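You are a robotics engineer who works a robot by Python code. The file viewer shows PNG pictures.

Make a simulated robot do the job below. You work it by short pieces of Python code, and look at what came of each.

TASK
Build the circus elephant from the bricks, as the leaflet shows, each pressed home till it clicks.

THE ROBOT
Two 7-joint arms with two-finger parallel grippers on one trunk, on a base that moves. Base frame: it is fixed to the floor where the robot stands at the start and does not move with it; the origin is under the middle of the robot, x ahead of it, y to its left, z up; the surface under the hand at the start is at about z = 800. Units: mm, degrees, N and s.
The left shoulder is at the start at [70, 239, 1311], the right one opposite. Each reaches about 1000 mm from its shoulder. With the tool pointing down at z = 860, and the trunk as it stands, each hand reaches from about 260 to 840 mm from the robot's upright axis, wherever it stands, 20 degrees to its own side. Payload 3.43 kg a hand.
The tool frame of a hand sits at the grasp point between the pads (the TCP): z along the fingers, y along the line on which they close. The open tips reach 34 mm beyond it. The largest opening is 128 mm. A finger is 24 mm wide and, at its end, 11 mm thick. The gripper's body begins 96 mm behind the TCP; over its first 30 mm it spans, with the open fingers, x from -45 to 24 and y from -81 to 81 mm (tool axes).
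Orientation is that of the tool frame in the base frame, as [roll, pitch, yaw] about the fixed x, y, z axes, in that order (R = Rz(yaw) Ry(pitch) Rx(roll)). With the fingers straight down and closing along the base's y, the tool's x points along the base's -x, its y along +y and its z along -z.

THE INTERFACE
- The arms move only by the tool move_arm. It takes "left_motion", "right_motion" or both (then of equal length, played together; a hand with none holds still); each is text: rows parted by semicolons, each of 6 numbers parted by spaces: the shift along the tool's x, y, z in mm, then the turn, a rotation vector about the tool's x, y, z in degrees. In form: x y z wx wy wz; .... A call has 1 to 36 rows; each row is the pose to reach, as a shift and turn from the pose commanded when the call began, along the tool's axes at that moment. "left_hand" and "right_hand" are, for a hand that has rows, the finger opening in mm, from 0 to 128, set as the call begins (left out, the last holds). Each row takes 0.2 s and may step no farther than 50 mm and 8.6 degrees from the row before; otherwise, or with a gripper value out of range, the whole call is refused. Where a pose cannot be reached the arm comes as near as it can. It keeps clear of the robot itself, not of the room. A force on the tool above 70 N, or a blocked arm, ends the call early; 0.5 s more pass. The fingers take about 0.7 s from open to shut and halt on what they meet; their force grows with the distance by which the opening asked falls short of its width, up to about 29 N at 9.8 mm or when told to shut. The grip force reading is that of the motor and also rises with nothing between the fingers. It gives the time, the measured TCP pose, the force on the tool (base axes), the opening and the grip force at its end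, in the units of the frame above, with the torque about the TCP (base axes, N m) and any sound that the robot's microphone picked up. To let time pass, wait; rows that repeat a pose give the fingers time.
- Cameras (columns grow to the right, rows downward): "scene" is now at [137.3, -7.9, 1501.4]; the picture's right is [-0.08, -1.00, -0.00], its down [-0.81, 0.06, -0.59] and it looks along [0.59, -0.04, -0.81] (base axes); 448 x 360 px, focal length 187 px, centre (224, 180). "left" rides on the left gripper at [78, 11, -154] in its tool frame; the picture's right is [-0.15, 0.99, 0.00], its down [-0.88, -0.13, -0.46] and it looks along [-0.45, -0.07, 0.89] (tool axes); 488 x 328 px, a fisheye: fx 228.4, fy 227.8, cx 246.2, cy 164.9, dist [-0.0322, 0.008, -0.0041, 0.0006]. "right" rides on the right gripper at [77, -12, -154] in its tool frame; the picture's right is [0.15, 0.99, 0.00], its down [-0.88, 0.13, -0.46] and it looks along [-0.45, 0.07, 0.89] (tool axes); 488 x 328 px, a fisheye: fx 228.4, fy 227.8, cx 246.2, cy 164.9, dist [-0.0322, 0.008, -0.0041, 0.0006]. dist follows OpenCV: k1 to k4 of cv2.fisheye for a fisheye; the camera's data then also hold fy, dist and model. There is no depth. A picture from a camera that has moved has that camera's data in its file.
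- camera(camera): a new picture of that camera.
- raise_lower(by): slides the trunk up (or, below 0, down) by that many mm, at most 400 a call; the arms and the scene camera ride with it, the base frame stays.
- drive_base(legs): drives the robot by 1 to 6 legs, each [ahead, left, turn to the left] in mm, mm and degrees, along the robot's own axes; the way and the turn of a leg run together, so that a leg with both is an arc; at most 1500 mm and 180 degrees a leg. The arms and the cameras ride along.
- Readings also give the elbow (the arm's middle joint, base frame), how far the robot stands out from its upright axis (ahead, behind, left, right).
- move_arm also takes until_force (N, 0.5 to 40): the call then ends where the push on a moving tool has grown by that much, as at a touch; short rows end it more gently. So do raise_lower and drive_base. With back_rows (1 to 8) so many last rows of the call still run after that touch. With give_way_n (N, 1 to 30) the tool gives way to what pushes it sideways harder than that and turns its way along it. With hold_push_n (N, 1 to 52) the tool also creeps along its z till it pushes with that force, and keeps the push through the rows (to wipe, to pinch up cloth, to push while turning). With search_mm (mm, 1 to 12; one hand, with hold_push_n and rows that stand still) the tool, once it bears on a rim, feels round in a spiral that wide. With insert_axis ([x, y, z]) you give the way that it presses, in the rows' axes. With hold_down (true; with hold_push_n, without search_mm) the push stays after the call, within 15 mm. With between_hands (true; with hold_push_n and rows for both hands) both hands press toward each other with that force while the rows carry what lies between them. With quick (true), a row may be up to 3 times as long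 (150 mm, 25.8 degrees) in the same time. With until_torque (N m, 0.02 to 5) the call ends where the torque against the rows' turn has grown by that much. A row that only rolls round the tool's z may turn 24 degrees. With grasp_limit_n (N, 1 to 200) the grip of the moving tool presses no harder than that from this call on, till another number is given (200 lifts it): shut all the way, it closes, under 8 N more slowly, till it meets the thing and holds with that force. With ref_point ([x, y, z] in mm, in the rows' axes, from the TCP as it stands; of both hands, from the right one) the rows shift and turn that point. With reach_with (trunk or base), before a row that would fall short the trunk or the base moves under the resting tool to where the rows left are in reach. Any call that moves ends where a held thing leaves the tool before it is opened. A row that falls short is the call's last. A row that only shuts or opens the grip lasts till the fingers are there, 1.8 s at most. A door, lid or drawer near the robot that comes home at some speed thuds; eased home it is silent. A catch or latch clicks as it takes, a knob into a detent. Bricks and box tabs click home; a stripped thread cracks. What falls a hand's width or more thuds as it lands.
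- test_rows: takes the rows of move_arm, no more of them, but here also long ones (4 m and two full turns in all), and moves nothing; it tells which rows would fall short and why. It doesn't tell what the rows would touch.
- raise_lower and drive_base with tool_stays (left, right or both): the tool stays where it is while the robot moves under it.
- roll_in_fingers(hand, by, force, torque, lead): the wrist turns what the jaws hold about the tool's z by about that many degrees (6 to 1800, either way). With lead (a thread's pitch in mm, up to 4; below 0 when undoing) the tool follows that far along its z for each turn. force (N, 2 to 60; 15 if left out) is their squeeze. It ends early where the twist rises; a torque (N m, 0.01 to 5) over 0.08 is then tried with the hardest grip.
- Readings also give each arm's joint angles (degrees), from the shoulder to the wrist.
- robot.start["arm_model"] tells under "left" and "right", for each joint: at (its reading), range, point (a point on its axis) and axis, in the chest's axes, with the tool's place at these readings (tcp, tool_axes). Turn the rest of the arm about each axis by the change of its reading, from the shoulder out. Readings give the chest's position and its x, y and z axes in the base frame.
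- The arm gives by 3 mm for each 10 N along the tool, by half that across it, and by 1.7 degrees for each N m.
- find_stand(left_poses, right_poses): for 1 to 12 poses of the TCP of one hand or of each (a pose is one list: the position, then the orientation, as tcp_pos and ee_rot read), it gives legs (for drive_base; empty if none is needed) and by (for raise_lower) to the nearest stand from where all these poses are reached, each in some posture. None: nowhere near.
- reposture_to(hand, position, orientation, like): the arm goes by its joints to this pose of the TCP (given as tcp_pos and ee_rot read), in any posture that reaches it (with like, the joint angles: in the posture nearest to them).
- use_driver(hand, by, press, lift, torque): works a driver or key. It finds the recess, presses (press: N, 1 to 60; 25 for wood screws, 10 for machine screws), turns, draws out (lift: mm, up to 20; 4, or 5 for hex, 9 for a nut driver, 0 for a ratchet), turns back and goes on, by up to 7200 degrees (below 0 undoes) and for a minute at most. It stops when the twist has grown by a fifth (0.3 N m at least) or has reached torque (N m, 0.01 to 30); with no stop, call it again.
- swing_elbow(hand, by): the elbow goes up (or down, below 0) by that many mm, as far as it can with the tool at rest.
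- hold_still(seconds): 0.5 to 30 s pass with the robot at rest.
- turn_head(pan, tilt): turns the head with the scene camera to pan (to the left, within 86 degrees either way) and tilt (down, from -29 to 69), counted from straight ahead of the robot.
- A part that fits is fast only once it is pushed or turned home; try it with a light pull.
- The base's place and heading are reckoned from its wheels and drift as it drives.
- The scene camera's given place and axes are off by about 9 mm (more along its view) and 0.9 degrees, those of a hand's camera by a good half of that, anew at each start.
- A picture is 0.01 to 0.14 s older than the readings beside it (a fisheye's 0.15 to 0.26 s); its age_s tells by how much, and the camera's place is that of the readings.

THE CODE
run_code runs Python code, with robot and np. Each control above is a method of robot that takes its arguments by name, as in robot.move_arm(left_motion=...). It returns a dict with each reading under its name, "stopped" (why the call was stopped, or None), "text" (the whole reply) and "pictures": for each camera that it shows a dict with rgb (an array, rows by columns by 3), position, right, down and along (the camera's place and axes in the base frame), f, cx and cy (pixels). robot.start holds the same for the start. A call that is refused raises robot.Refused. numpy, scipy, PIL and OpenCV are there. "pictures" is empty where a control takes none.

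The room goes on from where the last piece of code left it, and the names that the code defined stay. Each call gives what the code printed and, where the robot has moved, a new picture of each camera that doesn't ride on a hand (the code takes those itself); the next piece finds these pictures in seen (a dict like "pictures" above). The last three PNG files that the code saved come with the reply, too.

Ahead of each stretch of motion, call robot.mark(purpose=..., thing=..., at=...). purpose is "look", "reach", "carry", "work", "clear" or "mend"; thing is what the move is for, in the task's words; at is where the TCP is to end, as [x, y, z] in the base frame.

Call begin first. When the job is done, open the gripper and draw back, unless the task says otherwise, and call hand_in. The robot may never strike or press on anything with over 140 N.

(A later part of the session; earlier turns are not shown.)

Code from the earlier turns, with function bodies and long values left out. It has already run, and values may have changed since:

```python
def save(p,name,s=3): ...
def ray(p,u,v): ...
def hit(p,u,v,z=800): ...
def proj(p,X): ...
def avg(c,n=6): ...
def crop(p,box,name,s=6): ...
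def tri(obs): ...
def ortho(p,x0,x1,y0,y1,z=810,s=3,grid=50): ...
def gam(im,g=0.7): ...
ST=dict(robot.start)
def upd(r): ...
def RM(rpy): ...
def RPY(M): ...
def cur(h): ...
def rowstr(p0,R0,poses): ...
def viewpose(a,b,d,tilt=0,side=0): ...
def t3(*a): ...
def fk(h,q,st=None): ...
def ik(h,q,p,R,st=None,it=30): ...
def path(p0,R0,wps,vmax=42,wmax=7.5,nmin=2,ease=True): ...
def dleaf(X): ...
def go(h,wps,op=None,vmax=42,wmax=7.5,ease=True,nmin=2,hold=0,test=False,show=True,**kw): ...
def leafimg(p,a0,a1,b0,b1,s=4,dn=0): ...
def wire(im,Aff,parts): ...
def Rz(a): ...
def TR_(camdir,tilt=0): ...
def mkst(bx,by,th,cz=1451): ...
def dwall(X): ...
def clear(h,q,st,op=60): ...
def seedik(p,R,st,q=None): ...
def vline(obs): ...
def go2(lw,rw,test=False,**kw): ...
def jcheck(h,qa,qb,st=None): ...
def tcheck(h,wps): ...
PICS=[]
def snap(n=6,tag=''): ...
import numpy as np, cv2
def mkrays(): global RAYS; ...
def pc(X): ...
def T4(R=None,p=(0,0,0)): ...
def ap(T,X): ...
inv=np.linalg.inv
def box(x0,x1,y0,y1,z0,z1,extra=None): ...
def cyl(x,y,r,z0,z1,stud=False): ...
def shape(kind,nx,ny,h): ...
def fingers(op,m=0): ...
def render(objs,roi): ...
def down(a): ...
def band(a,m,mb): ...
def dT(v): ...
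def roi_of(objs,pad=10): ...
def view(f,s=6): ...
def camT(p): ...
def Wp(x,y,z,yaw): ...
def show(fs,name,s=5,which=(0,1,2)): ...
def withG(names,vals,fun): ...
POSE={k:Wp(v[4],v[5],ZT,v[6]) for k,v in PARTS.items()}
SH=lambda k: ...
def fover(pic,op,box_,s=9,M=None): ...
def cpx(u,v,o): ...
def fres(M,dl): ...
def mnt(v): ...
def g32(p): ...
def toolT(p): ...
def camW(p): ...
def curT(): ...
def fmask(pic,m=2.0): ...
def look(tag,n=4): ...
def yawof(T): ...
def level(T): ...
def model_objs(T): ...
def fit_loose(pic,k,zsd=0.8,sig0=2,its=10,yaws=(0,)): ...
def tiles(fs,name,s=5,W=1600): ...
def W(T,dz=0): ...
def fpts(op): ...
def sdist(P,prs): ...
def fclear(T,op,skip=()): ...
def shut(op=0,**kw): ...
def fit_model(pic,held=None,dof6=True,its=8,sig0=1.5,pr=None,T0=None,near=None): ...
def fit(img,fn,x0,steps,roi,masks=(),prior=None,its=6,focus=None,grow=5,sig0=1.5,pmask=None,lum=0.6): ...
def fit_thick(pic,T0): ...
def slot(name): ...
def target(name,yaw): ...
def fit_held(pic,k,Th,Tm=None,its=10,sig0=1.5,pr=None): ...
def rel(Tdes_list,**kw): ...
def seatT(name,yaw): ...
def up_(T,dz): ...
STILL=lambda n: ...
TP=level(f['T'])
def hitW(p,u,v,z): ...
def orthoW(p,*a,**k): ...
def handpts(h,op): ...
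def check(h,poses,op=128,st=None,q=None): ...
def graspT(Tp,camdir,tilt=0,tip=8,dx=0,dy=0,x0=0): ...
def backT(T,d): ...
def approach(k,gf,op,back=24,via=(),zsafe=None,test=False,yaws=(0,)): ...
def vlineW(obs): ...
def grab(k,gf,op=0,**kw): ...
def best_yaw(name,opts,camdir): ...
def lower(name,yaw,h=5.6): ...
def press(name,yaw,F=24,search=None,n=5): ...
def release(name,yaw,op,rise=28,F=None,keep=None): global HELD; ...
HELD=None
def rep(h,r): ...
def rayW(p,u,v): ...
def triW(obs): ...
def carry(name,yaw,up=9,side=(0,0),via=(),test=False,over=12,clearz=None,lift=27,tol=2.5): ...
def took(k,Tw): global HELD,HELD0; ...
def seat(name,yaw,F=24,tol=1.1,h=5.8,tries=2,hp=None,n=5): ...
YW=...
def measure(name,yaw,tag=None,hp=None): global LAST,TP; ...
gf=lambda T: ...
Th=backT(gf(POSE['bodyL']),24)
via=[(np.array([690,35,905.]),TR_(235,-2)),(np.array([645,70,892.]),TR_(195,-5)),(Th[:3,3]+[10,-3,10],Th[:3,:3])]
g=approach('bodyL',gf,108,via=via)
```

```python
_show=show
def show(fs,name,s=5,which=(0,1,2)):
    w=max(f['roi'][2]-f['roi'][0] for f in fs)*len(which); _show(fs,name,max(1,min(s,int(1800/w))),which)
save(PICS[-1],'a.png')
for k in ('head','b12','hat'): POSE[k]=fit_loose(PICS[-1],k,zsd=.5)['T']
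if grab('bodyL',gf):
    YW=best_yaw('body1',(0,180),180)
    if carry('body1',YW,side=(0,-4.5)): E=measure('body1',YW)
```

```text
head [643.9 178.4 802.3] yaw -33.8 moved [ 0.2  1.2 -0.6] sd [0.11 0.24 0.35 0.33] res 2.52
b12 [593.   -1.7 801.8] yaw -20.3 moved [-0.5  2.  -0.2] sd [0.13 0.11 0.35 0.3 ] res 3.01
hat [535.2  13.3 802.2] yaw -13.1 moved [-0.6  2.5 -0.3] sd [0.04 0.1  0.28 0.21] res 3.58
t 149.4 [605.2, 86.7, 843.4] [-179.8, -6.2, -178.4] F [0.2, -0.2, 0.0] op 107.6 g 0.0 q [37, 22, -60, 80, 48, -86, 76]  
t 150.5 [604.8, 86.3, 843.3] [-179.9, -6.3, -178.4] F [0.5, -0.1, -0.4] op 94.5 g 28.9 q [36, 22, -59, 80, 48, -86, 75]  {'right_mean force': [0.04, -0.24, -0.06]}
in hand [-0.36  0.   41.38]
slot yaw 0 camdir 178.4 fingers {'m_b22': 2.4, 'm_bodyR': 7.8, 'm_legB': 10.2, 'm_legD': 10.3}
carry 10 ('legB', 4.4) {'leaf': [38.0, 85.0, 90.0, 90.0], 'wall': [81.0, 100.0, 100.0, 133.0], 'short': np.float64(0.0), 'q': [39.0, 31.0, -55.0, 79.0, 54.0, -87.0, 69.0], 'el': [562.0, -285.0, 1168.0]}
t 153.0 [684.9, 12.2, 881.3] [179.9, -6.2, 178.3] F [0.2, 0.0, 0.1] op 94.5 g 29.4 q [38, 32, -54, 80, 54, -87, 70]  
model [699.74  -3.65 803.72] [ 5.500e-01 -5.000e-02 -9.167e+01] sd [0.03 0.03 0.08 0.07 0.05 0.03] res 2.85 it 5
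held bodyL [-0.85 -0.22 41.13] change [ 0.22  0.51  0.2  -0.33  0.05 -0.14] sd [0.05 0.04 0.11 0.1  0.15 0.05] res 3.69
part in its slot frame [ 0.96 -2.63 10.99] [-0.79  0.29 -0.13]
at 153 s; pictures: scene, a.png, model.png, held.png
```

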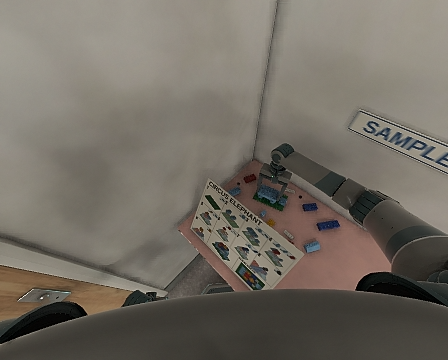

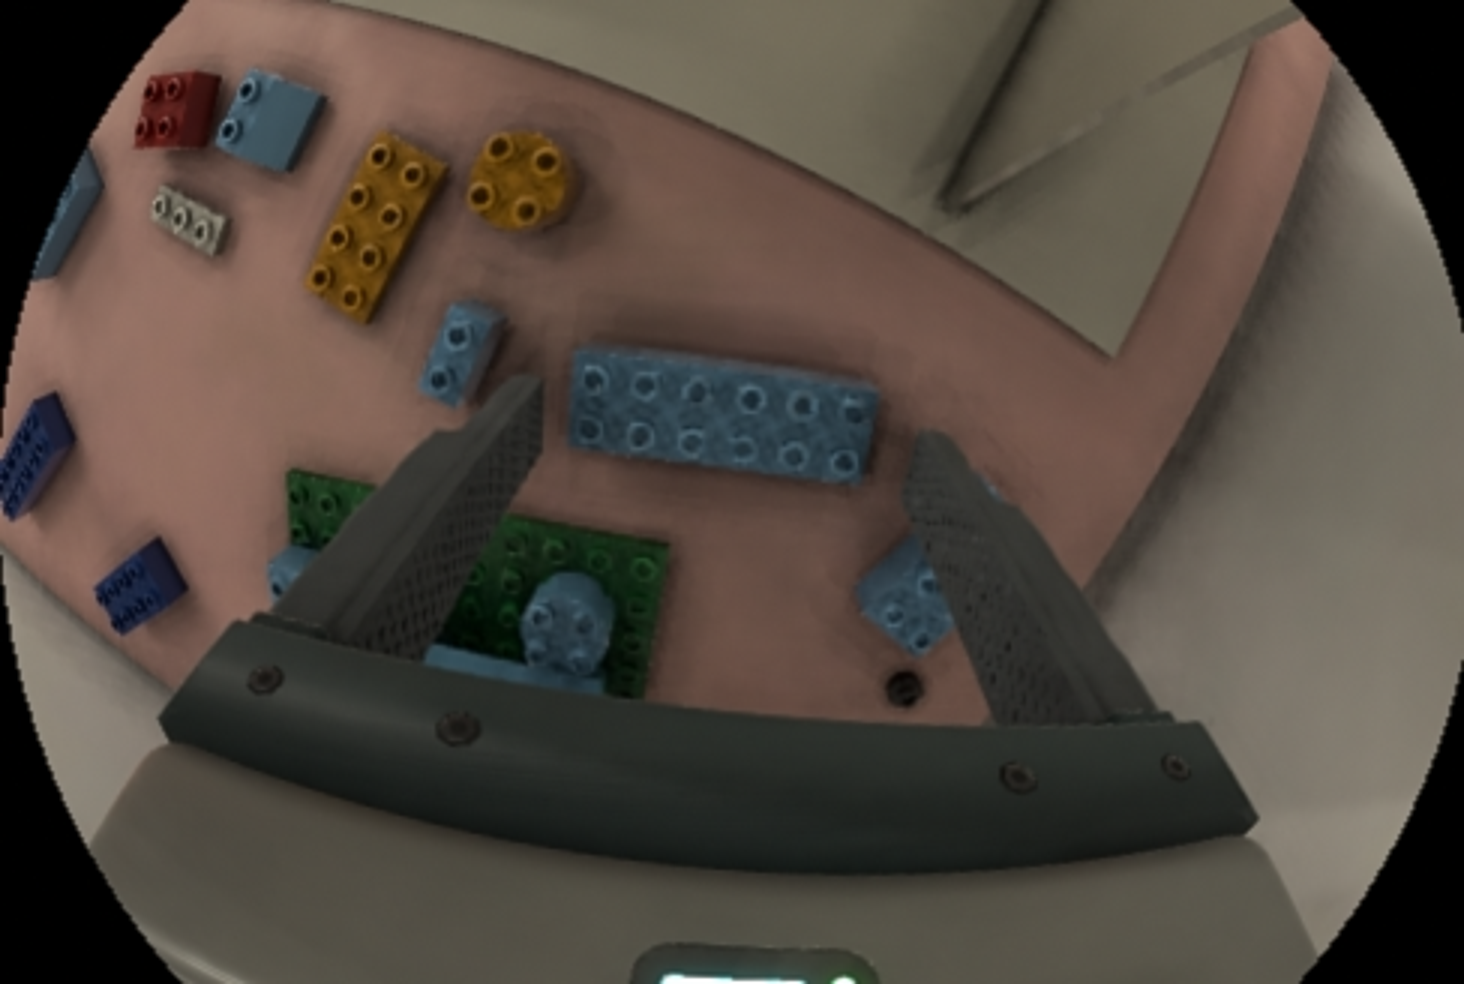

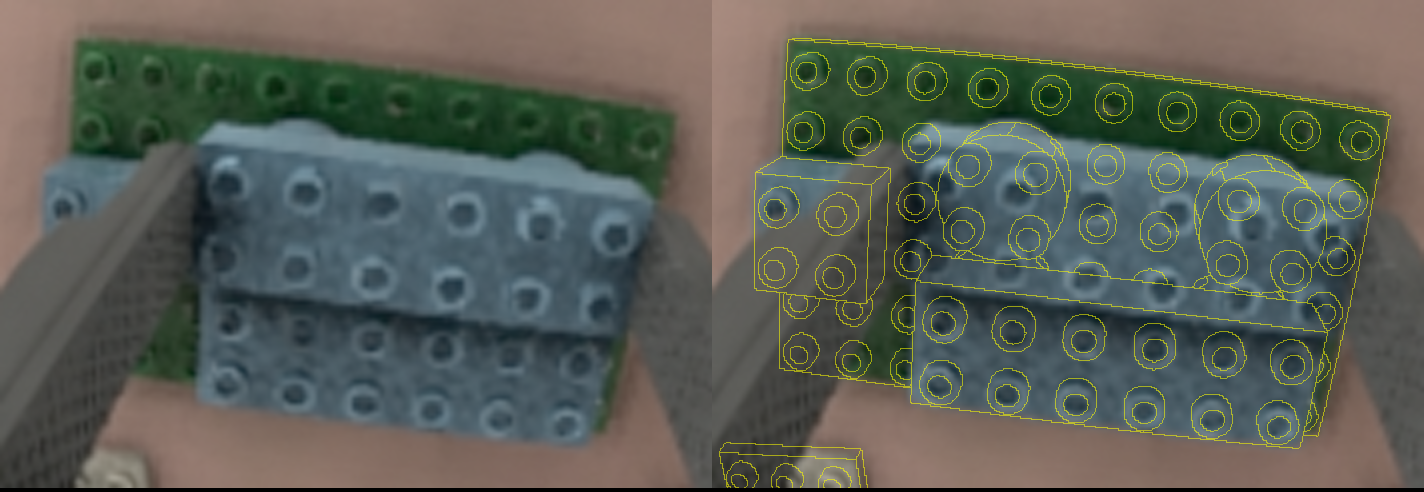

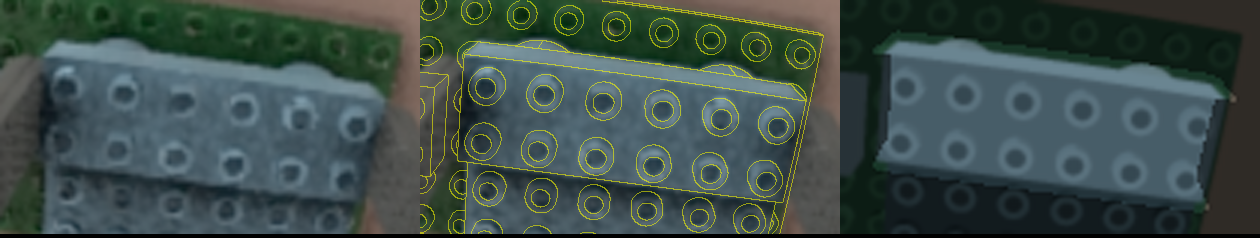

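```python
r=seat('body1',YW,F=32,n=6)
if r.get('heard')=='click':
    release('body1',YW,104,rise=30)
    THING='light blue 1x2 brick'
    gf=lambda T:graspT(T,yawof(T)+270,0,tip=7.5)
    g=approach('b12',gf,46)
    if g and g['res']<4.5 and grab('b12',gf):
        YW=best_yaw('trunk',(90,270),270)
        if carry('trunk',YW,side=(2,0)): E=measure('trunk',YW)
```

```text
t 154.3 [687.8, 12.5, 874.4] [179.9, -6.2, 178.2] F [1.0, 0.7, 0.7] op 94.5 g 28.9 q [38, 31, -55, 79, 54, -86, 69]  
model [700.36  -3.72 802.08] [ 4.600e-01  3.000e-02 -9.174e+01] sd [0.03 0.03 0.07 0.06 0.04 0.03] res 2.8 it 4
held bodyL [-0.91 -0.22 41.25] change [ 0.22  0.56  0.07 -0.23  0.07 -0.13] sd [0.05 0.04 0.11 0.1  0.15 0.05] res 3.68
part in its slot frame [-0.31 -0.07  5.03] [-0.58  0.23 -0.14]
t 156.2 [687.4, 14.2, 868.0] [-180.0, -6.2, 178.3] F [-3.6, -5.0, 30.4] op 94.5 g 28.2 q [38, 30, -55, 77, 54, -86, 68]  {'right_mean force': [-2.14, -2.73, 17.35], 'heard': 'click'}
from seat [-0.8   1.41 -0.67]
t 156.9 [688.5, 13.3, 870.2] [-180.0, -6.3, 178.2] F [-3.0, -0.3, 7.9] op 94.5 g 29.0 q [38, 31, -54, 78, 54, -86, 68]  
t 158.8 [687.2, 12.5, 898.7] [-180.0, -6.3, 178.2] F [0.1, -0.4, -0.3] op 103.3 g 0.0 q [39, 32, -54, 82, 54, -89, 70]  
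grasp [593.   -1.7 843.3] {'hat': 6.7, 'b12': 9.0, 'plate': 22.1, 'm_bodyL': 26.1} on the way ('m_bodyL', 9.7) {'leaf': [69.0, 77.0, 77.0, 151.0], 'wall': [96.0, 104.0, 104.0, 119.0], 'short': np.float64(0.0), 'q': [37.0, 36.0, -72.0, 95.0, 47.0, -78.0, 18.0], 'el': [555.0, -326.0, 1169.0]}
t 161.7 [594.9, -2.8, 863.6] [-179.8, 0.1, -110.0] F [-0.3, 0.1, -0.4] op 46.2 g 0.1 q [38, 38, -71, 99, 48, -81, 20]  
b12 [594.3  -3.1 802.3] yaw -19.7 moved [ 1.3 -1.3  0.5] sd [0.05 0.14 0.33 0.24] res 2.57
t 163.3 [594.3, -2.0, 845.5] [180.0, 0.0, -109.8] F [0.7, -0.1, 0.5] op 46.2 g 0.0 q [37, 37, -72, 96, 47, -79, 18]  
t 164.3 [594.3, -2.8, 844.7] [179.9, -0.1, -109.8] F [0.0, -0.2, 0.2] op 30.2 g 29.2 q [37, 37, -72, 96, 47, -79, 18]  {'right_mean force': [0.05, -0.07, -0.07]}
in hand [ 0.16  0.   42.39]
slot yaw 90 camdir 268.2 fingers {'m_b22': 10.7, 'm_bodyL': 12.1, 'm_bodyR': 12.2, 'm_legD': 15.4}
carry 12 ('b22', 4.4) {'leaf': [69.0, 78.0, 80.0, 168.0], 'wall': [57.0, 91.0, 91.0, 86.0], 'short': np.float64(0.0), 'q': [44.0, 44.0, -72.0, 88.0, 58.0, -74.0, -13.0], 'el': [588.0, -362.0, 1223.0]}
t 167.2 [698.2, -60.6, 878.4] [-179.9, -0.1, -92.0] F [-0.7, -0.3, 0.5] op 30.2 g 28.9 q [44, 44, -72, 90, 58, -74, -12]  
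model [702.75  -3.7  802.04] [  0.33   0.11 -91.93] sd [0.05 0.07 0.12 0.08 0.09 0.05] res 3.14 it 5
held b12 [ 0.32 -0.09 41.89] change [ 0.09 -0.16  0.5  -0.63 -0.06 -0.28] sd [0.09 0.1  0.25 0.15 0.21 0.18] res 3.37
part in its slot frame [-2.38 -1.45  8.69] [-0.74  0.06 -0.25]
at 168 s; pictures: scene, c.png, model.png, held.png
```

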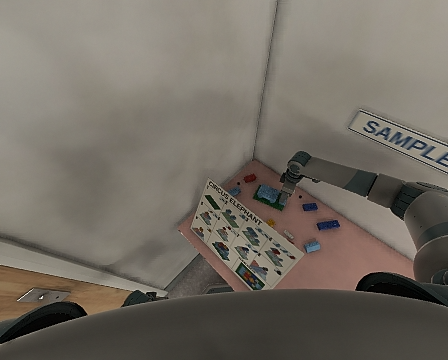

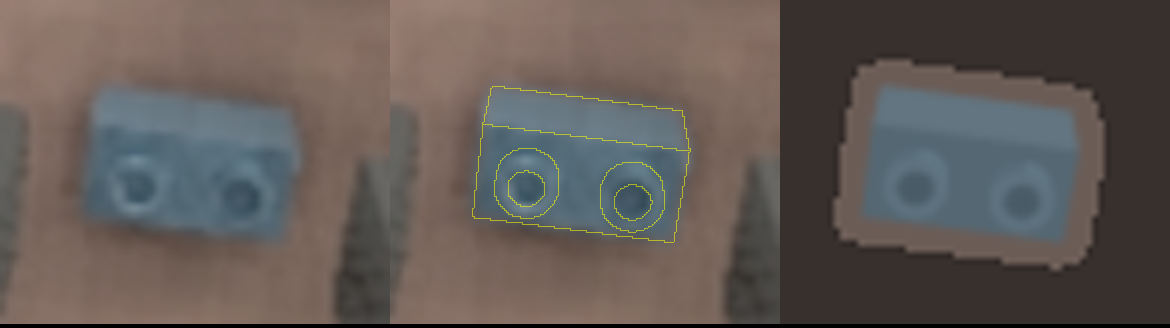

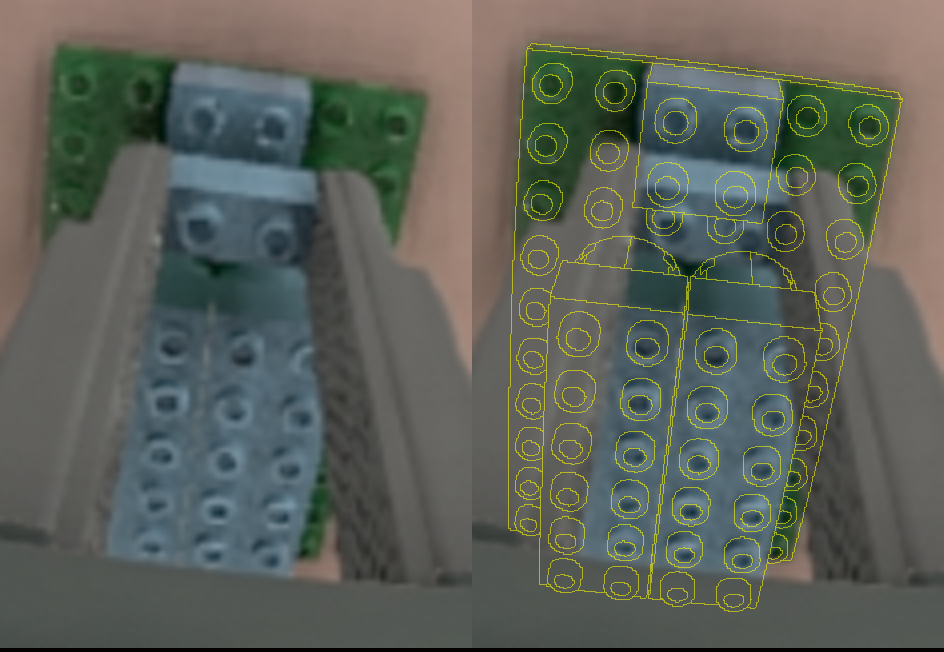

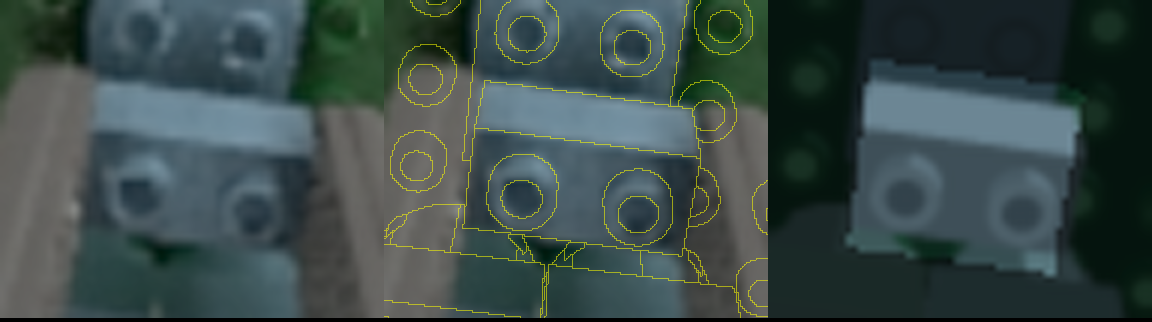

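```python
r=seat('trunk',YW,F=20)
if r.get('heard')=='click':
    release('trunk',YW,46,rise=30)
    THING='light blue 2x4 slope'
    gf=lambda T:graspT(T,yawof(T)+180,0,tip=6.5,dx=1)
    Th=backT(gf(POSE['rump']),24)
    via=[(np.array([650,-130,902.]),TR_(312)),(np.array([590,-205,892.]),TR_(5)),(Th[:3,3]+[10,10,10],Th[:3,:3])]
    g=approach('rump',gf,78,via=via)
    if g and g['res']<4.5 and grab('rump',gf):
        YW=best_yaw('rump',(180,),270)
        if carry('rump',YW): E=measure('rump',YW)
```

```text
t 168.3 [699.0, -59.6, 875.3] [-180.0, -0.2, -91.4] F [-0.3, 0.5, -0.1] op 30.2 g 29.0 q [44, 44, -72, 89, 58, -74, -13]  
model [700.5   -3.74 801.5 ] [ 1.000e-02  2.800e-01 -9.172e+01] sd [0.05 0.07 0.12 0.08 0.09 0.05] res 3.08 it 6
held b12 [ 0.34 -0.06 41.64] change [ 0.06 -0.18  0.75 -0.49  0.01 -0.54] sd [0.08 0.1  0.26 0.15 0.21 0.19] res 3.26
part in its slot frame [ 0.25 -0.21  6.83] [-0.86 -0.08 -0.12]
t 170.0 [700.6, -59.3, 869.4] [-180.0, -0.1, -91.4] F [-3.4, -4.0, 20.2] op 30.2 g 28.7 q [44, 43, -72, 87, 58, -74, -14]  {'right_mean force': [-1.33, -1.68, 9.81], 'heard': 'click'}
from seat [1.84 0.05 0.93]
t 170.7 [700.6, -59.3, 869.5] [-180.0, -0.1, -91.4] F [-0.1, -2.0, 5.1] op 30.2 g 29.1 q [44, 44, -72, 88, 58, -74, -14]  
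t 172.5 [699.4, -58.9, 898.0] [-180.0, -0.1, -91.4] F [0.5, -0.4, -1.0] op 45.5 g 0.1 q [45, 45, -71, 92, 58, -76, -12]  
grasp [ 542.1 -250.   841.4] {'rump': 9.0, 'red2': 28.6, 'w2': 44.0, 'ears': 48.5} on the way ('rump', 13.7) {'leaf': [82.0, 101.0, 101.0, 229.0], 'wall': [59.0, 94.0, 94.0, 76.0], 'short': np.float64(0.0), 'q': [40.0, 66.0, -98.0, 114.0, 43.0, -54.0, -126.0], 'el': [549.0, -508.0, 1296.0]}
t 177.0 [543.1, -250.9, 863.8] [-179.8, -0.3, 42.1] F [-0.3, 0.9, 0.1] op 77.6 g 0.0 q [42, 69, -98, 118, 43, -56, -125]  
rump [ 540.9 -249.4  803.1] yaw -137.8 moved [-0.4  1.3  2.2] sd [0.07 0.03 0.17 0.08] res 3.12
t 178.5 [542.3, -248.4, 844.1] [179.8, 0.0, 42.1] F [0.7, -1.3, -0.3] op 77.6 g 0.1 q [40, 67, -98, 115, 42, -55, -124]  
t 179.5 [541.7, -248.2, 844.3] [179.9, 0.1, 42.1] F [0.4, -0.2, 1.4] op 62.6 g 28.9 q [40, 67, -98, 115, 42, -55, -125]  {'right_mean force': [0.01, 0.0, -0.01]}
in hand [-1.3   0.   41.18]
slot yaw 180 camdir 268.1 fingers {'m_bodyR': 10.1, 'm_bodyL': 10.3, 'm_legC': 24.0, 'm_legB': 24.1}
carry 25 ('bodyL', 4.4) {'leaf': [63.0, 99.0, 101.0, 175.0], 'wall': [83.0, 118.0, 93.0, 73.0], 'short': np.float64(0.0), 'q': [48.0, 32.0, -70.0, 80.0, 57.0, -80.0, -12.0], 'el': [596.0, -270.0, 1208.0]}
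t 184.9 [700.8, 44.4, 895.6] [180.0, 0.0, -91.5] F [-0.1, -0.2, 0.4] op 62.6 g 29.2 q [48, 32, -69, 82, 56, -81, -12]  
model [702.45  -2.73 802.21] [  0.21   0.18 -91.62] sd [0.03 0.03 0.07 0.04 0.04 0.02] res 3.33 it 5
held rump [-0.72 -0.17 40.5 ] change [-0.59 -0.17  0.67 -0.17 -0.51  0.05] sd [0.06 0.06 0.13 0.14 0.09 0.07] res 2.75
part in its slot frame [-0.09  2.82  7.84] [-0.06 -0.33  0.4 ]
at 185 s; pictures: scene, c.png, model.png, held.png
```

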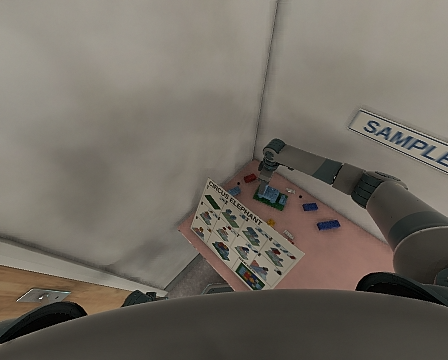

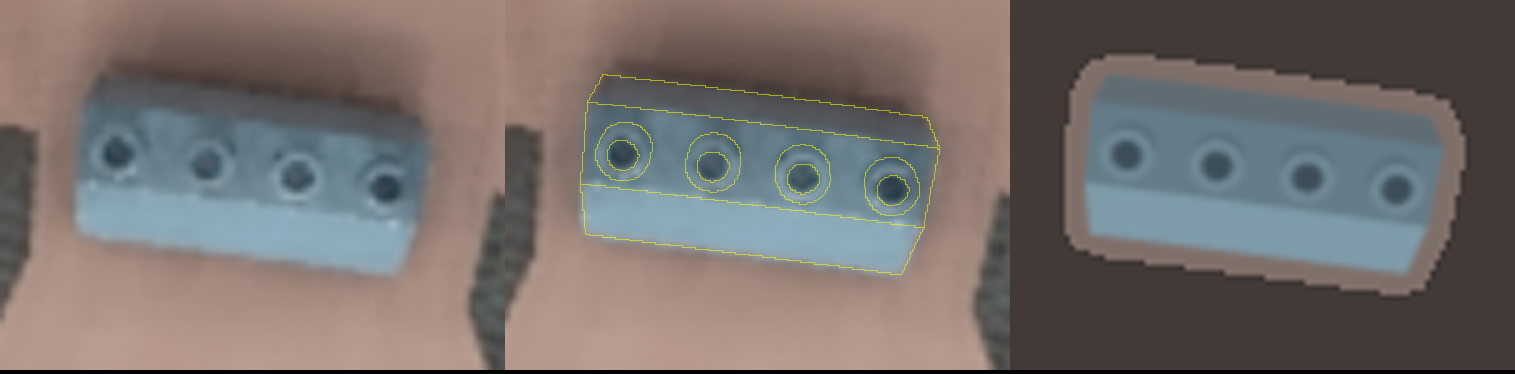

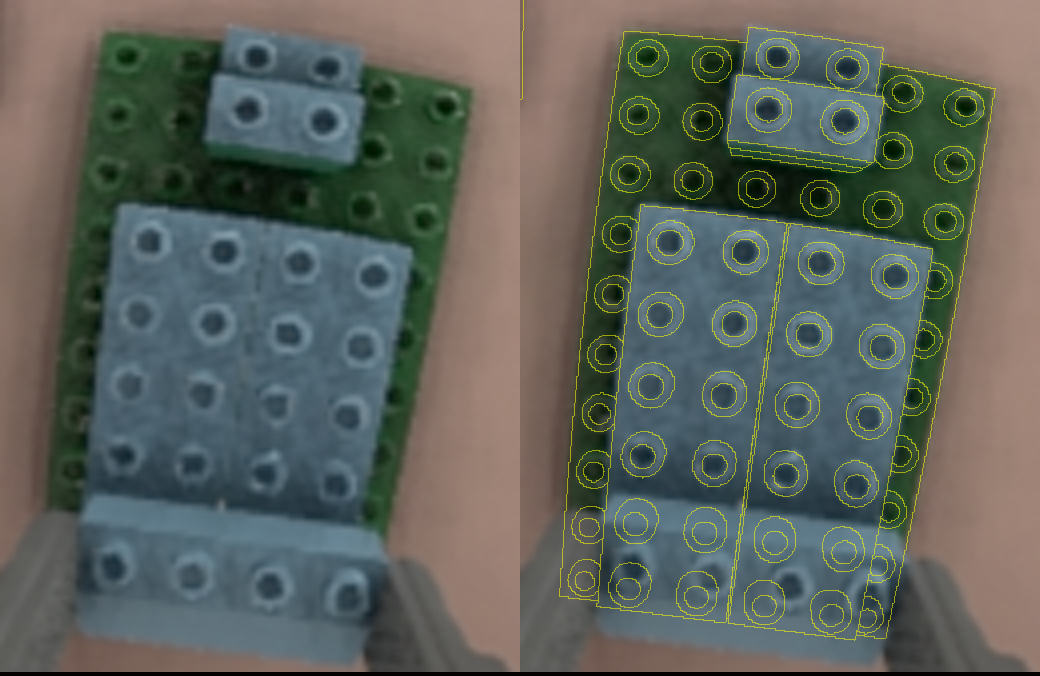

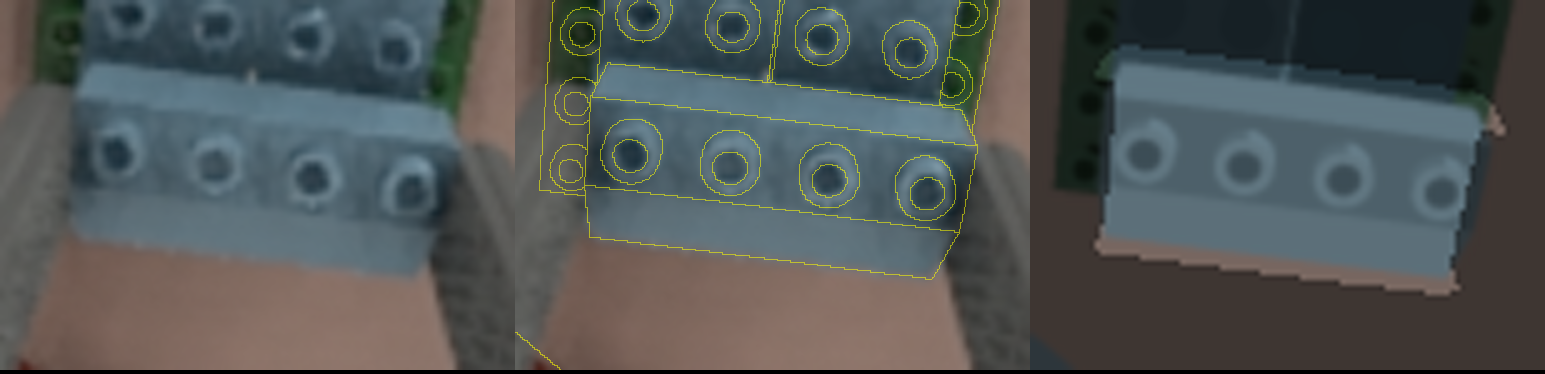

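```python
r=seat('rump',YW,F=32,n=6)
if r.get('heard')=='click':
    release('rump',YW,76,rise=26)
    THING='red 2x4 brick'
    gf=lambda T:graspT(T,yawof(T)+270,8,tip=7,x0=0)
    Th=backT(gf(POSE['red4']),24)
    via=[(np.array([728,85,912.]),TR_(248,5)),(Th[:3,3]+[-6,-12,16],Th[:3,:3])]
    g=approach('red4',gf,76,via=via)
    if g and g['res']<4.5 and grab('red4',gf):
        YW=best_yaw('red4',(90,270),270)
        if carry('red4',YW,side=(5,0)): E=measure('red4',YW)
```

```text
t 186.1 [702.8, 43.3, 893.6] [-179.9, -0.1, -91.9] F [0.4, 0.1, -0.7] op 62.6 g 29.0 q [48, 32, -69, 81, 56, -81, -12]  
model [702.67  -4.16 801.5 ] [ 3.200e-01  7.000e-02 -9.166e+01] sd [0.03 0.03 0.07 0.04 0.04 0.02] res 3.47 it 5
held rump [-0.8  -0.27 40.7 ] change [-0.5  -0.27  0.48 -0.44 -0.59 -0.04] sd [0.06 0.06 0.13 0.15 0.09 0.07] res 2.79
part in its slot frame [0.14 0.52 6.55] [-0.32 -0.32 -0.14]
t 188.1 [702.1, 44.1, 888.6] [-179.9, -0.1, -91.9] F [-3.9, -4.8, 30.7] op 62.6 g 29.0 q [48, 31, -69, 79, 56, -80, -13]  {'right_mean force': [-1.71, -3.01, 17.22], 'heard': 'click'}
from seat [-1.35  1.05  1.54]
t 188.7 [702.0, 44.1, 888.6] [-179.9, -0.1, -91.9] F [1.2, -0.3, 9.3] op 62.6 g 28.7 q [47, 32, -69, 80, 56, -80, -12]  
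t 190.3 [703.2, 42.5, 909.9] [-179.9, -0.1, -91.9] F [-0.3, 0.5, 0.4] op 76.5 g 0.1 q [48, 33, -68, 83, 56, -82, -11]  
grasp [758.4 134.4 843.3] {'red4': 8.0, 'e2': 12.0, 'head': 34.9, 'plate': 43.1} on the way ('m_rump', 11.5) {'leaf': [138.0, 173.0, 130.0, 117.0], 'wall': [31.0, 56.0, 67.0, 110.0], 'short': np.float64(0.0), 'q': [48.0, 16.0, -62.0, 52.0, 49.0, -68.0, 12.0], 'el': [566.0, -163.0, 1181.0]}
t 192.3 [756.8, 130.9, 866.7] [179.4, 7.8, -129.7] F [0.4, -0.7, -0.3] op 76.5 g 0.0 q [48, 19, -61, 60, 48, -72, 15]  
red4 [762.1 136.3 801.7] yaw -39.8 moved [ 0.7 -1.8  0.7] sd [0.04 0.1  0.17 0.09] res 2.15
t 193.8 [758.4, 134.9, 845.1] [-179.8, 8.0, -129.5] F [-0.9, 0.5, 0.6] op 76.5 g 0.1 q [47, 18, -61, 55, 47, -69, 14]  
t 194.7 [758.4, 135.0, 844.8] [-179.8, 7.9, -129.5] F [0.5, 0.3, -0.5] op 62.4 g 29.5 q [47, 17, -61, 55, 47, -69, 14]  {'right_mean force': [-0.16, 0.06, 0.21]}
in hand [ 2.65  0.   43.2 ]
slot yaw 90 camdir 268.6 fingers {'m_rump': 7.7, 'm_bodyL': 10.5, 'm_bodyR': 10.7, 'm_legD': 27.0}
carry 14 ('bodyL', 4.4) {'leaf': [146.0, 185.0, 135.0, 121.0], 'wall': [30.0, 55.0, 66.0, 98.0], 'short': np.float64(0.0), 'q': [42.0, 40.0, -64.0, 88.0, 57.0, -73.0, -15.0], 'el': [583.0, -337.0, 1205.0]}
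t 197.9 [701.4, 0.5, 899.6] [-179.8, 8.0, -91.4] F [0.5, -0.6, 0.4] op 62.4 g 28.8 q [43, 41, -66, 89, 58, -73, -14]  
model [700.84  -4.08 803.33] [ 1.900e-01 -6.000e-02 -9.177e+01] sd [0.03 0.04 0.05 0.04 0.04 0.02] res 3.21 it 4
held red4 [ 1.290e+00 -3.000e-02  4.347e+01] change [ 0.02  1.39 -0.08  0.07 -0.05 -0.12] sd [0.07 0.09 0.17 0.15 0.18 0.12] res 3.04
part in its slot frame [ 0.74 -6.69  8.15] [ 0.23  0.14 -0.03]
at 198 s; pictures: scene, c.png, model.png, held.png
```

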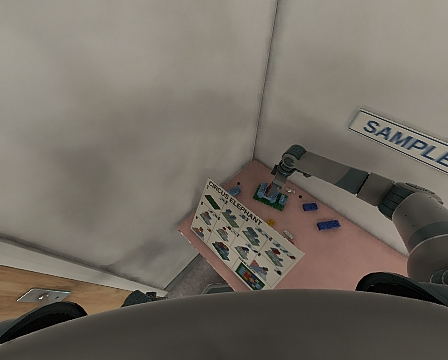

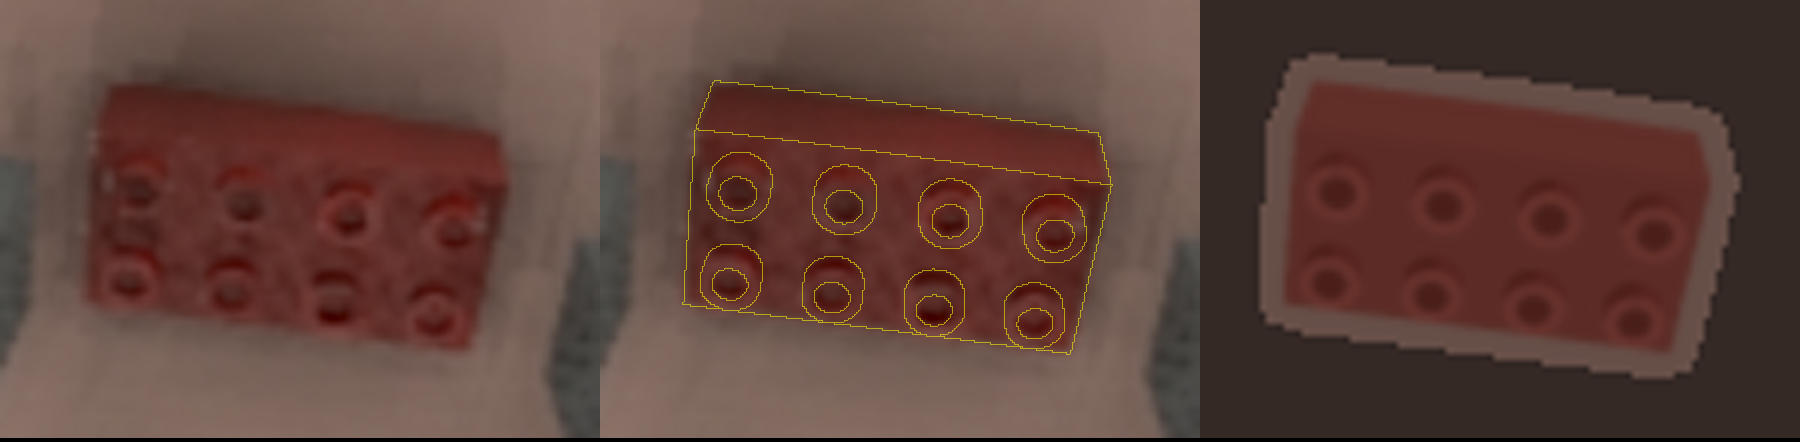

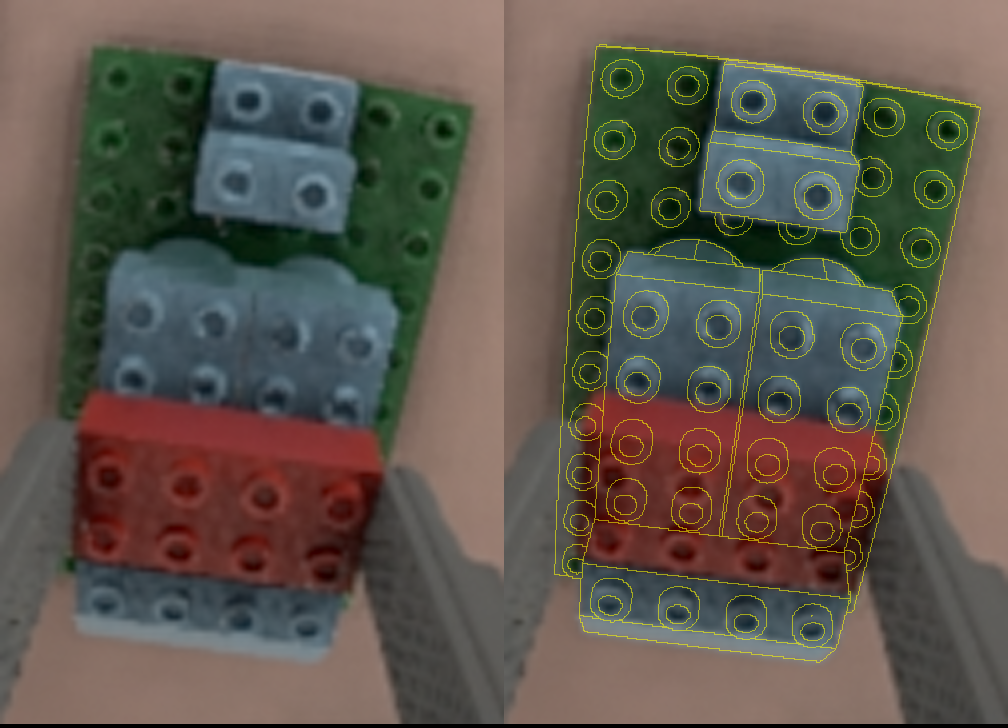

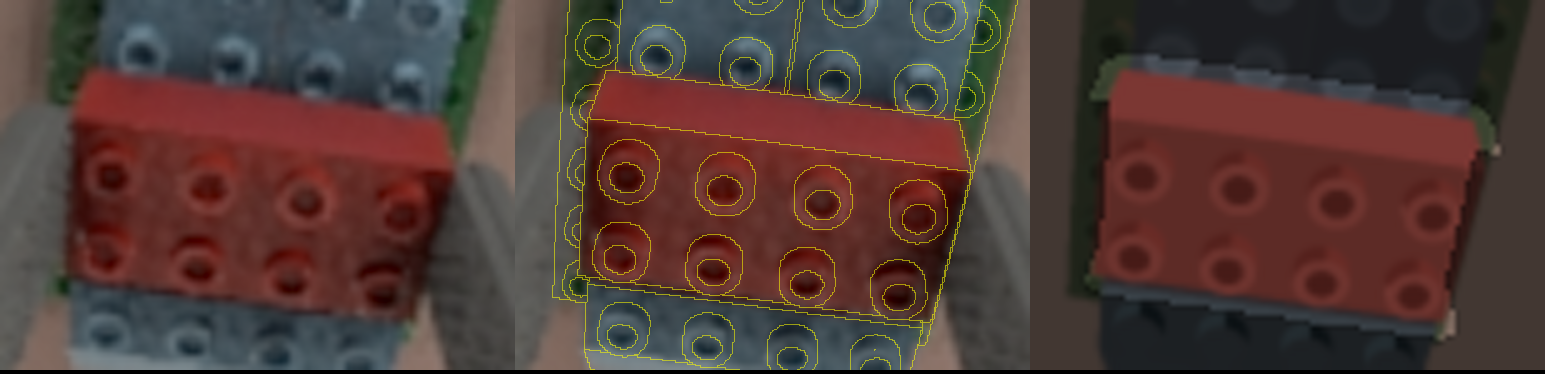

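```python
r=seat('red4',YW,F=32,n=6)
if r.get('heard')=='click':
    release('red4',YW,76,rise=28)
    THING='yellow 2x4 plate'
    gf=lambda T:graspT(T,yawof(T)+270,0,tip=1.8)
    Th=backT(gf(POSE['ypl']),16)
    via=[(np.array([640,-18,915.]),TR_(258,4)),(np.array([580,-40,882.]),TR_(248,1)),(Th[:3,3]+[4,1,9],Th[:3,:3])]
    g=approach('ypl',gf,76,via=via,back=16)
    if g: save(PICS[-1],'a.png')
```

```text
t 199.1 [702.4, 8.0, 895.6] [-179.8, 8.0, -91.4] F [0.9, 0.7, -0.5] op 62.4 g 29.2 q [43, 40, -66, 89, 57, -73, -14]  
model [702.2   -3.1  801.11] [  0.16   0.   -91.66] sd [0.03 0.03 0.06 0.04 0.04 0.02] res 3.37 it 6
held red4 [ 1.41 -0.08 43.2 ] change [ 0.08  1.24  0.17  0.12 -0.17 -0.2 ] sd [0.07 0.09 0.16 0.15 0.18 0.12] res 2.98
part in its slot frame [-0.16 -0.3   6.62] [ 0.22 -0.01 -0.22]
t 201.1 [700.8, 7.8, 889.0] [-179.7, 8.4, -91.6] F [-4.7, -6.4, 29.1] op 62.4 g 28.9 q [42, 40, -66, 87, 57, -72, -15]  {'right_mean force': [-2.16, -3.03, 16.42], 'heard': 'click'}
from seat [-1.41 -0.49  0.12]
t 201.7 [700.8, 7.8, 889.0] [-179.7, 8.4, -91.6] F [-0.3, 0.1, 7.8] op 62.4 g 28.8 q [42, 40, -66, 88, 57, -72, -14]  
t 203.5 [701.0, 4.3, 914.9] [-179.6, 8.3, -91.5] F [0.5, -0.1, 0.2] op 76.4 g 0.1 q [43, 41, -65, 91, 58, -74, -13]  
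grasp [553.5 -47.  837.9] {'ypl': 8.0, 'hat': 19.7, 'brow': 43.0, 'plate': 47.5} on the way ('m_red4', 11.9) {'leaf': [51.0, 51.0, 51.0, 176.0], 'wall': [88.0, 120.0, 120.0, 101.0], 'short': np.float64(0.0), 'q': [29.0, 41.0, -68.0, 103.0, 43.0, -80.0, 24.0], 'el': [529.0, -374.0, 1157.0]}
t 205.3 [553.4, -44.1, 854.9] [-179.8, -0.1, -114.2] F [-0.4, -0.8, 0.5] op 76.4 g 0.0 q [29, 41, -67, 107, 43, -83, 25]  
ypl [554.2 -45.4 802. ] yaw -24.4 moved [ 0.7  1.6 -0. ] sd [0.04 0.09 0.21 0.1 ] res 3.28
at 206 s; pictures: scene, held.png, c.png, a.png
```

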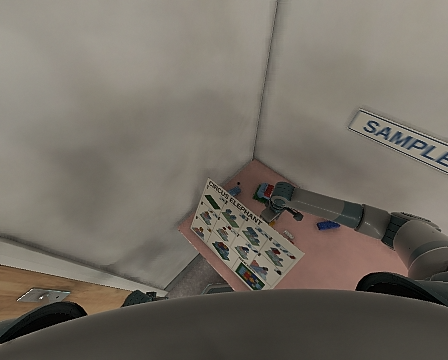

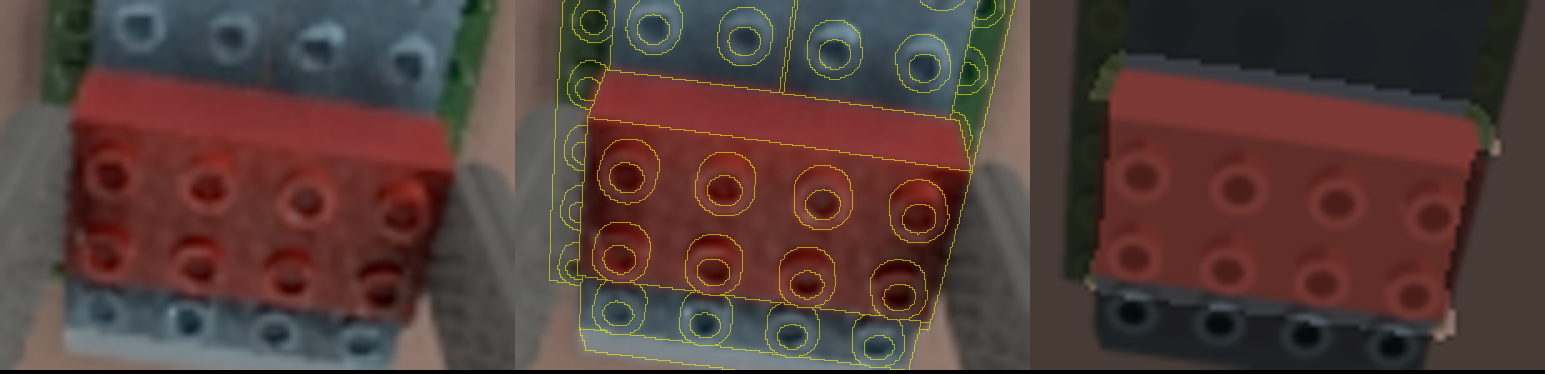

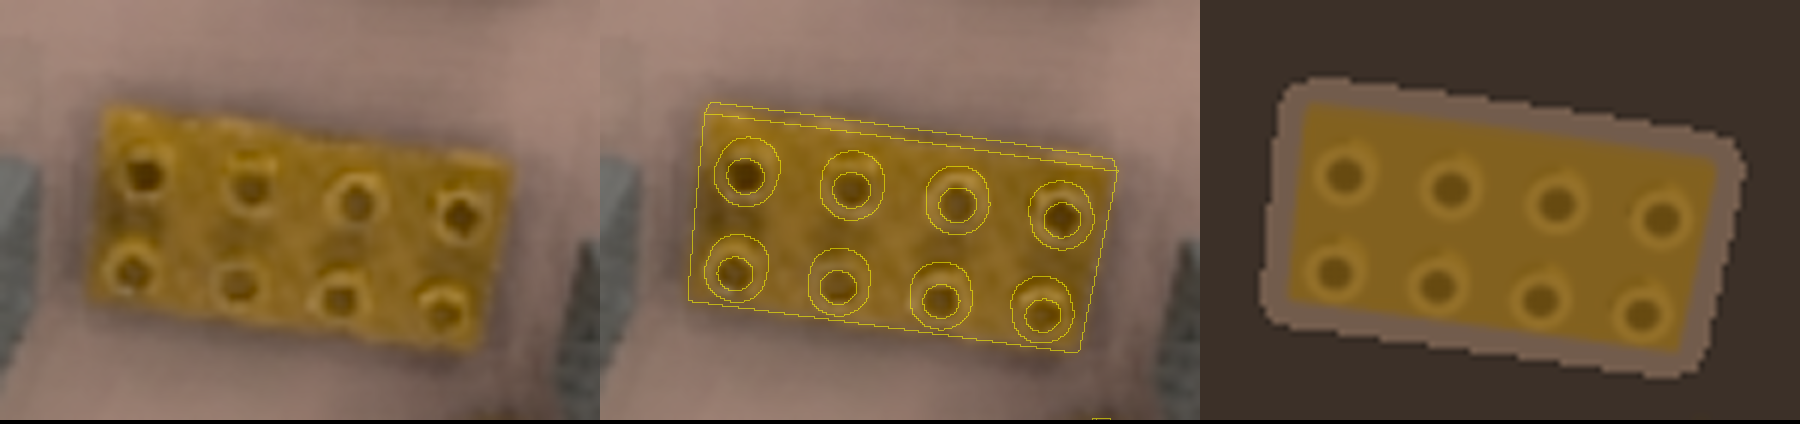

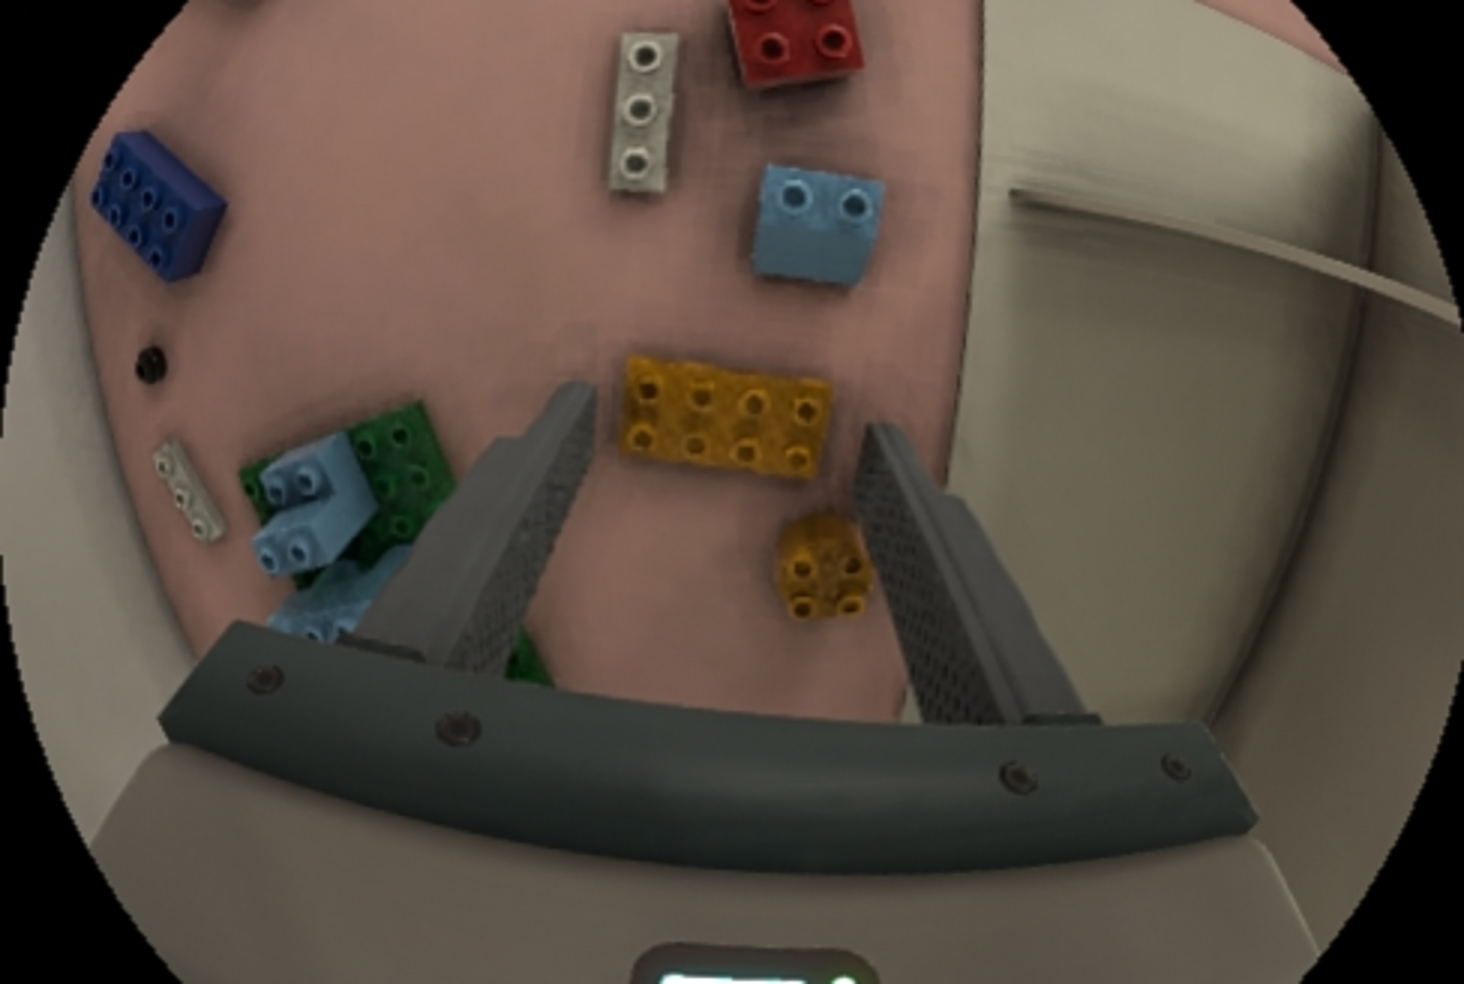

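```python
for k in ('w2','brow','hat','red2'): POSE[k]=fit_loose(PICS[-1],k,zsd=.5)['T']
def grab_low(k,gf,op=0,lo=0.3,hi=2.8,**kw):
    Tg=gf(POSE[k]); T0=curT(); d=np.linalg.norm(Tg[:3,3]-T0[:3,3]); want=inv(Tg)@POSE[k]
    r=rel([backT(Tg,d*0.5),backT(Tg,d*0.12),Tg,Tg])
    pic=look('low_'+k); g=fit_loose(pic,k,zsd=1.0,sig0=1); POSE[k]=g['T']; show([g],'c.png',7)
    tipz=ap(curT(),fpts(20))[:,2].min()-g['T'][2,3]; print('tips over the table',tipz.round(2),'part in tool',(inv(curT())@g['T'])[:3,3].round(2),'wanted',want[:3,3].round(2),'F',ST['right_mean force'])
    if not lo<tipz<hi: return False
    shut(op,**kw); took(k,POSE[k]); print('in hand',HELD[1][:3,3].round(2)); return True
if grab_low('ypl',gf):
    YW=best_yaw('yplate',(90,270),270)
    if carry('yplate',YW,side=(1,0)): E=measure('yplate',YW)
```

```text
w2 [ 550.  -143.1  802.1] yaw 68.7 moved [ 0.9  0.9 -0.1] sd [0.03 0.04 0.19 0.08] res 3.66
brow [513.1 -96.8 803.3] yaw 67.5 moved [-0.6  1.7  1.1] sd [0.03 0.04 0.22 0.14] res 2.75
hat [536.4  12.9 801.9] yaw -12.9 moved [ 1.2 -0.4 -0.3] sd [0.06 0.22 0.32 0.29] res 3.1
red2 [ 503.1 -155.4  800.9] yaw -4.8 moved [-1.8  1.6 -0.7] sd [0.06 0.08 0.3  0.21] res 4.06
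t 206.7 [554.5, -48.4, 837.6] [-179.9, -0.1, -114.8] F [-0.1, -0.5, -0.4] op 76.4 g 0.1 q [28, 40, -67, 104, 42, -81, 24]  
ypl [554.6 -47.2 802.7] yaw -24.4 moved [ 0.4 -1.8  0.7] sd [0.04 0.09 0.19 0.1 ] res 3.29
tips over the table 0.59 part in tool [-1.25  0.36 34.65] wanted [-0.   0.  35.8] F [0.19, 0.1, 0.17]
t 208.5 [554.6, -48.1, 837.4] [180.0, -0.2, -114.8] F [0.1, 0.1, 0.0] op 62.6 g 28.9 q [28, 40, -67, 104, 42, -81, 24]  {'right_mean force': [-0.06, -0.38, 0.07]}
in hand [-0.96  0.   34.65]
slot yaw 90 camdir 268.0 fingers {'m_red4': 7.2, 'm_rump': 8.8, 'm_bodyL': 18.3, 'm_bodyR': 18.3}
carry 12 ('red4', 4.4) {'leaf': [38.0, 52.0, 53.0, 179.0], 'wall': [74.0, 108.0, 109.0, 100.0], 'short': np.float64(0.0), 'q': [46.0, 36.0, -67.0, 85.0, 56.0, -82.0, -12.0], 'el': [594.0, -302.0, 1209.0]}
t 211.3 [702.3, 13.2, 908.3] [-180.0, -0.1, -91.9] F [1.0, 0.3, -0.2] op 62.6 g 29.6 q [46, 36, -67, 86, 56, -82, -12]  
model [701.62  -3.6  803.09] [ 2.900e-01  6.000e-02 -9.181e+01] sd [0.03 0.04 0.07 0.05 0.05 0.03] res 3.21 it 5
held ypl [-1.32  0.14 34.57] change [-0.14  0.37  0.08  0.25  0.04 -0.33] sd [0.06 0.09 0.2  0.2  0.22 0.11] res 3.89
part in its slot frame [0.27 1.94 6.42] [ 0.29  0.33 -0.06]
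at 212 s; pictures: scene, c.png, model.png, held.png
```

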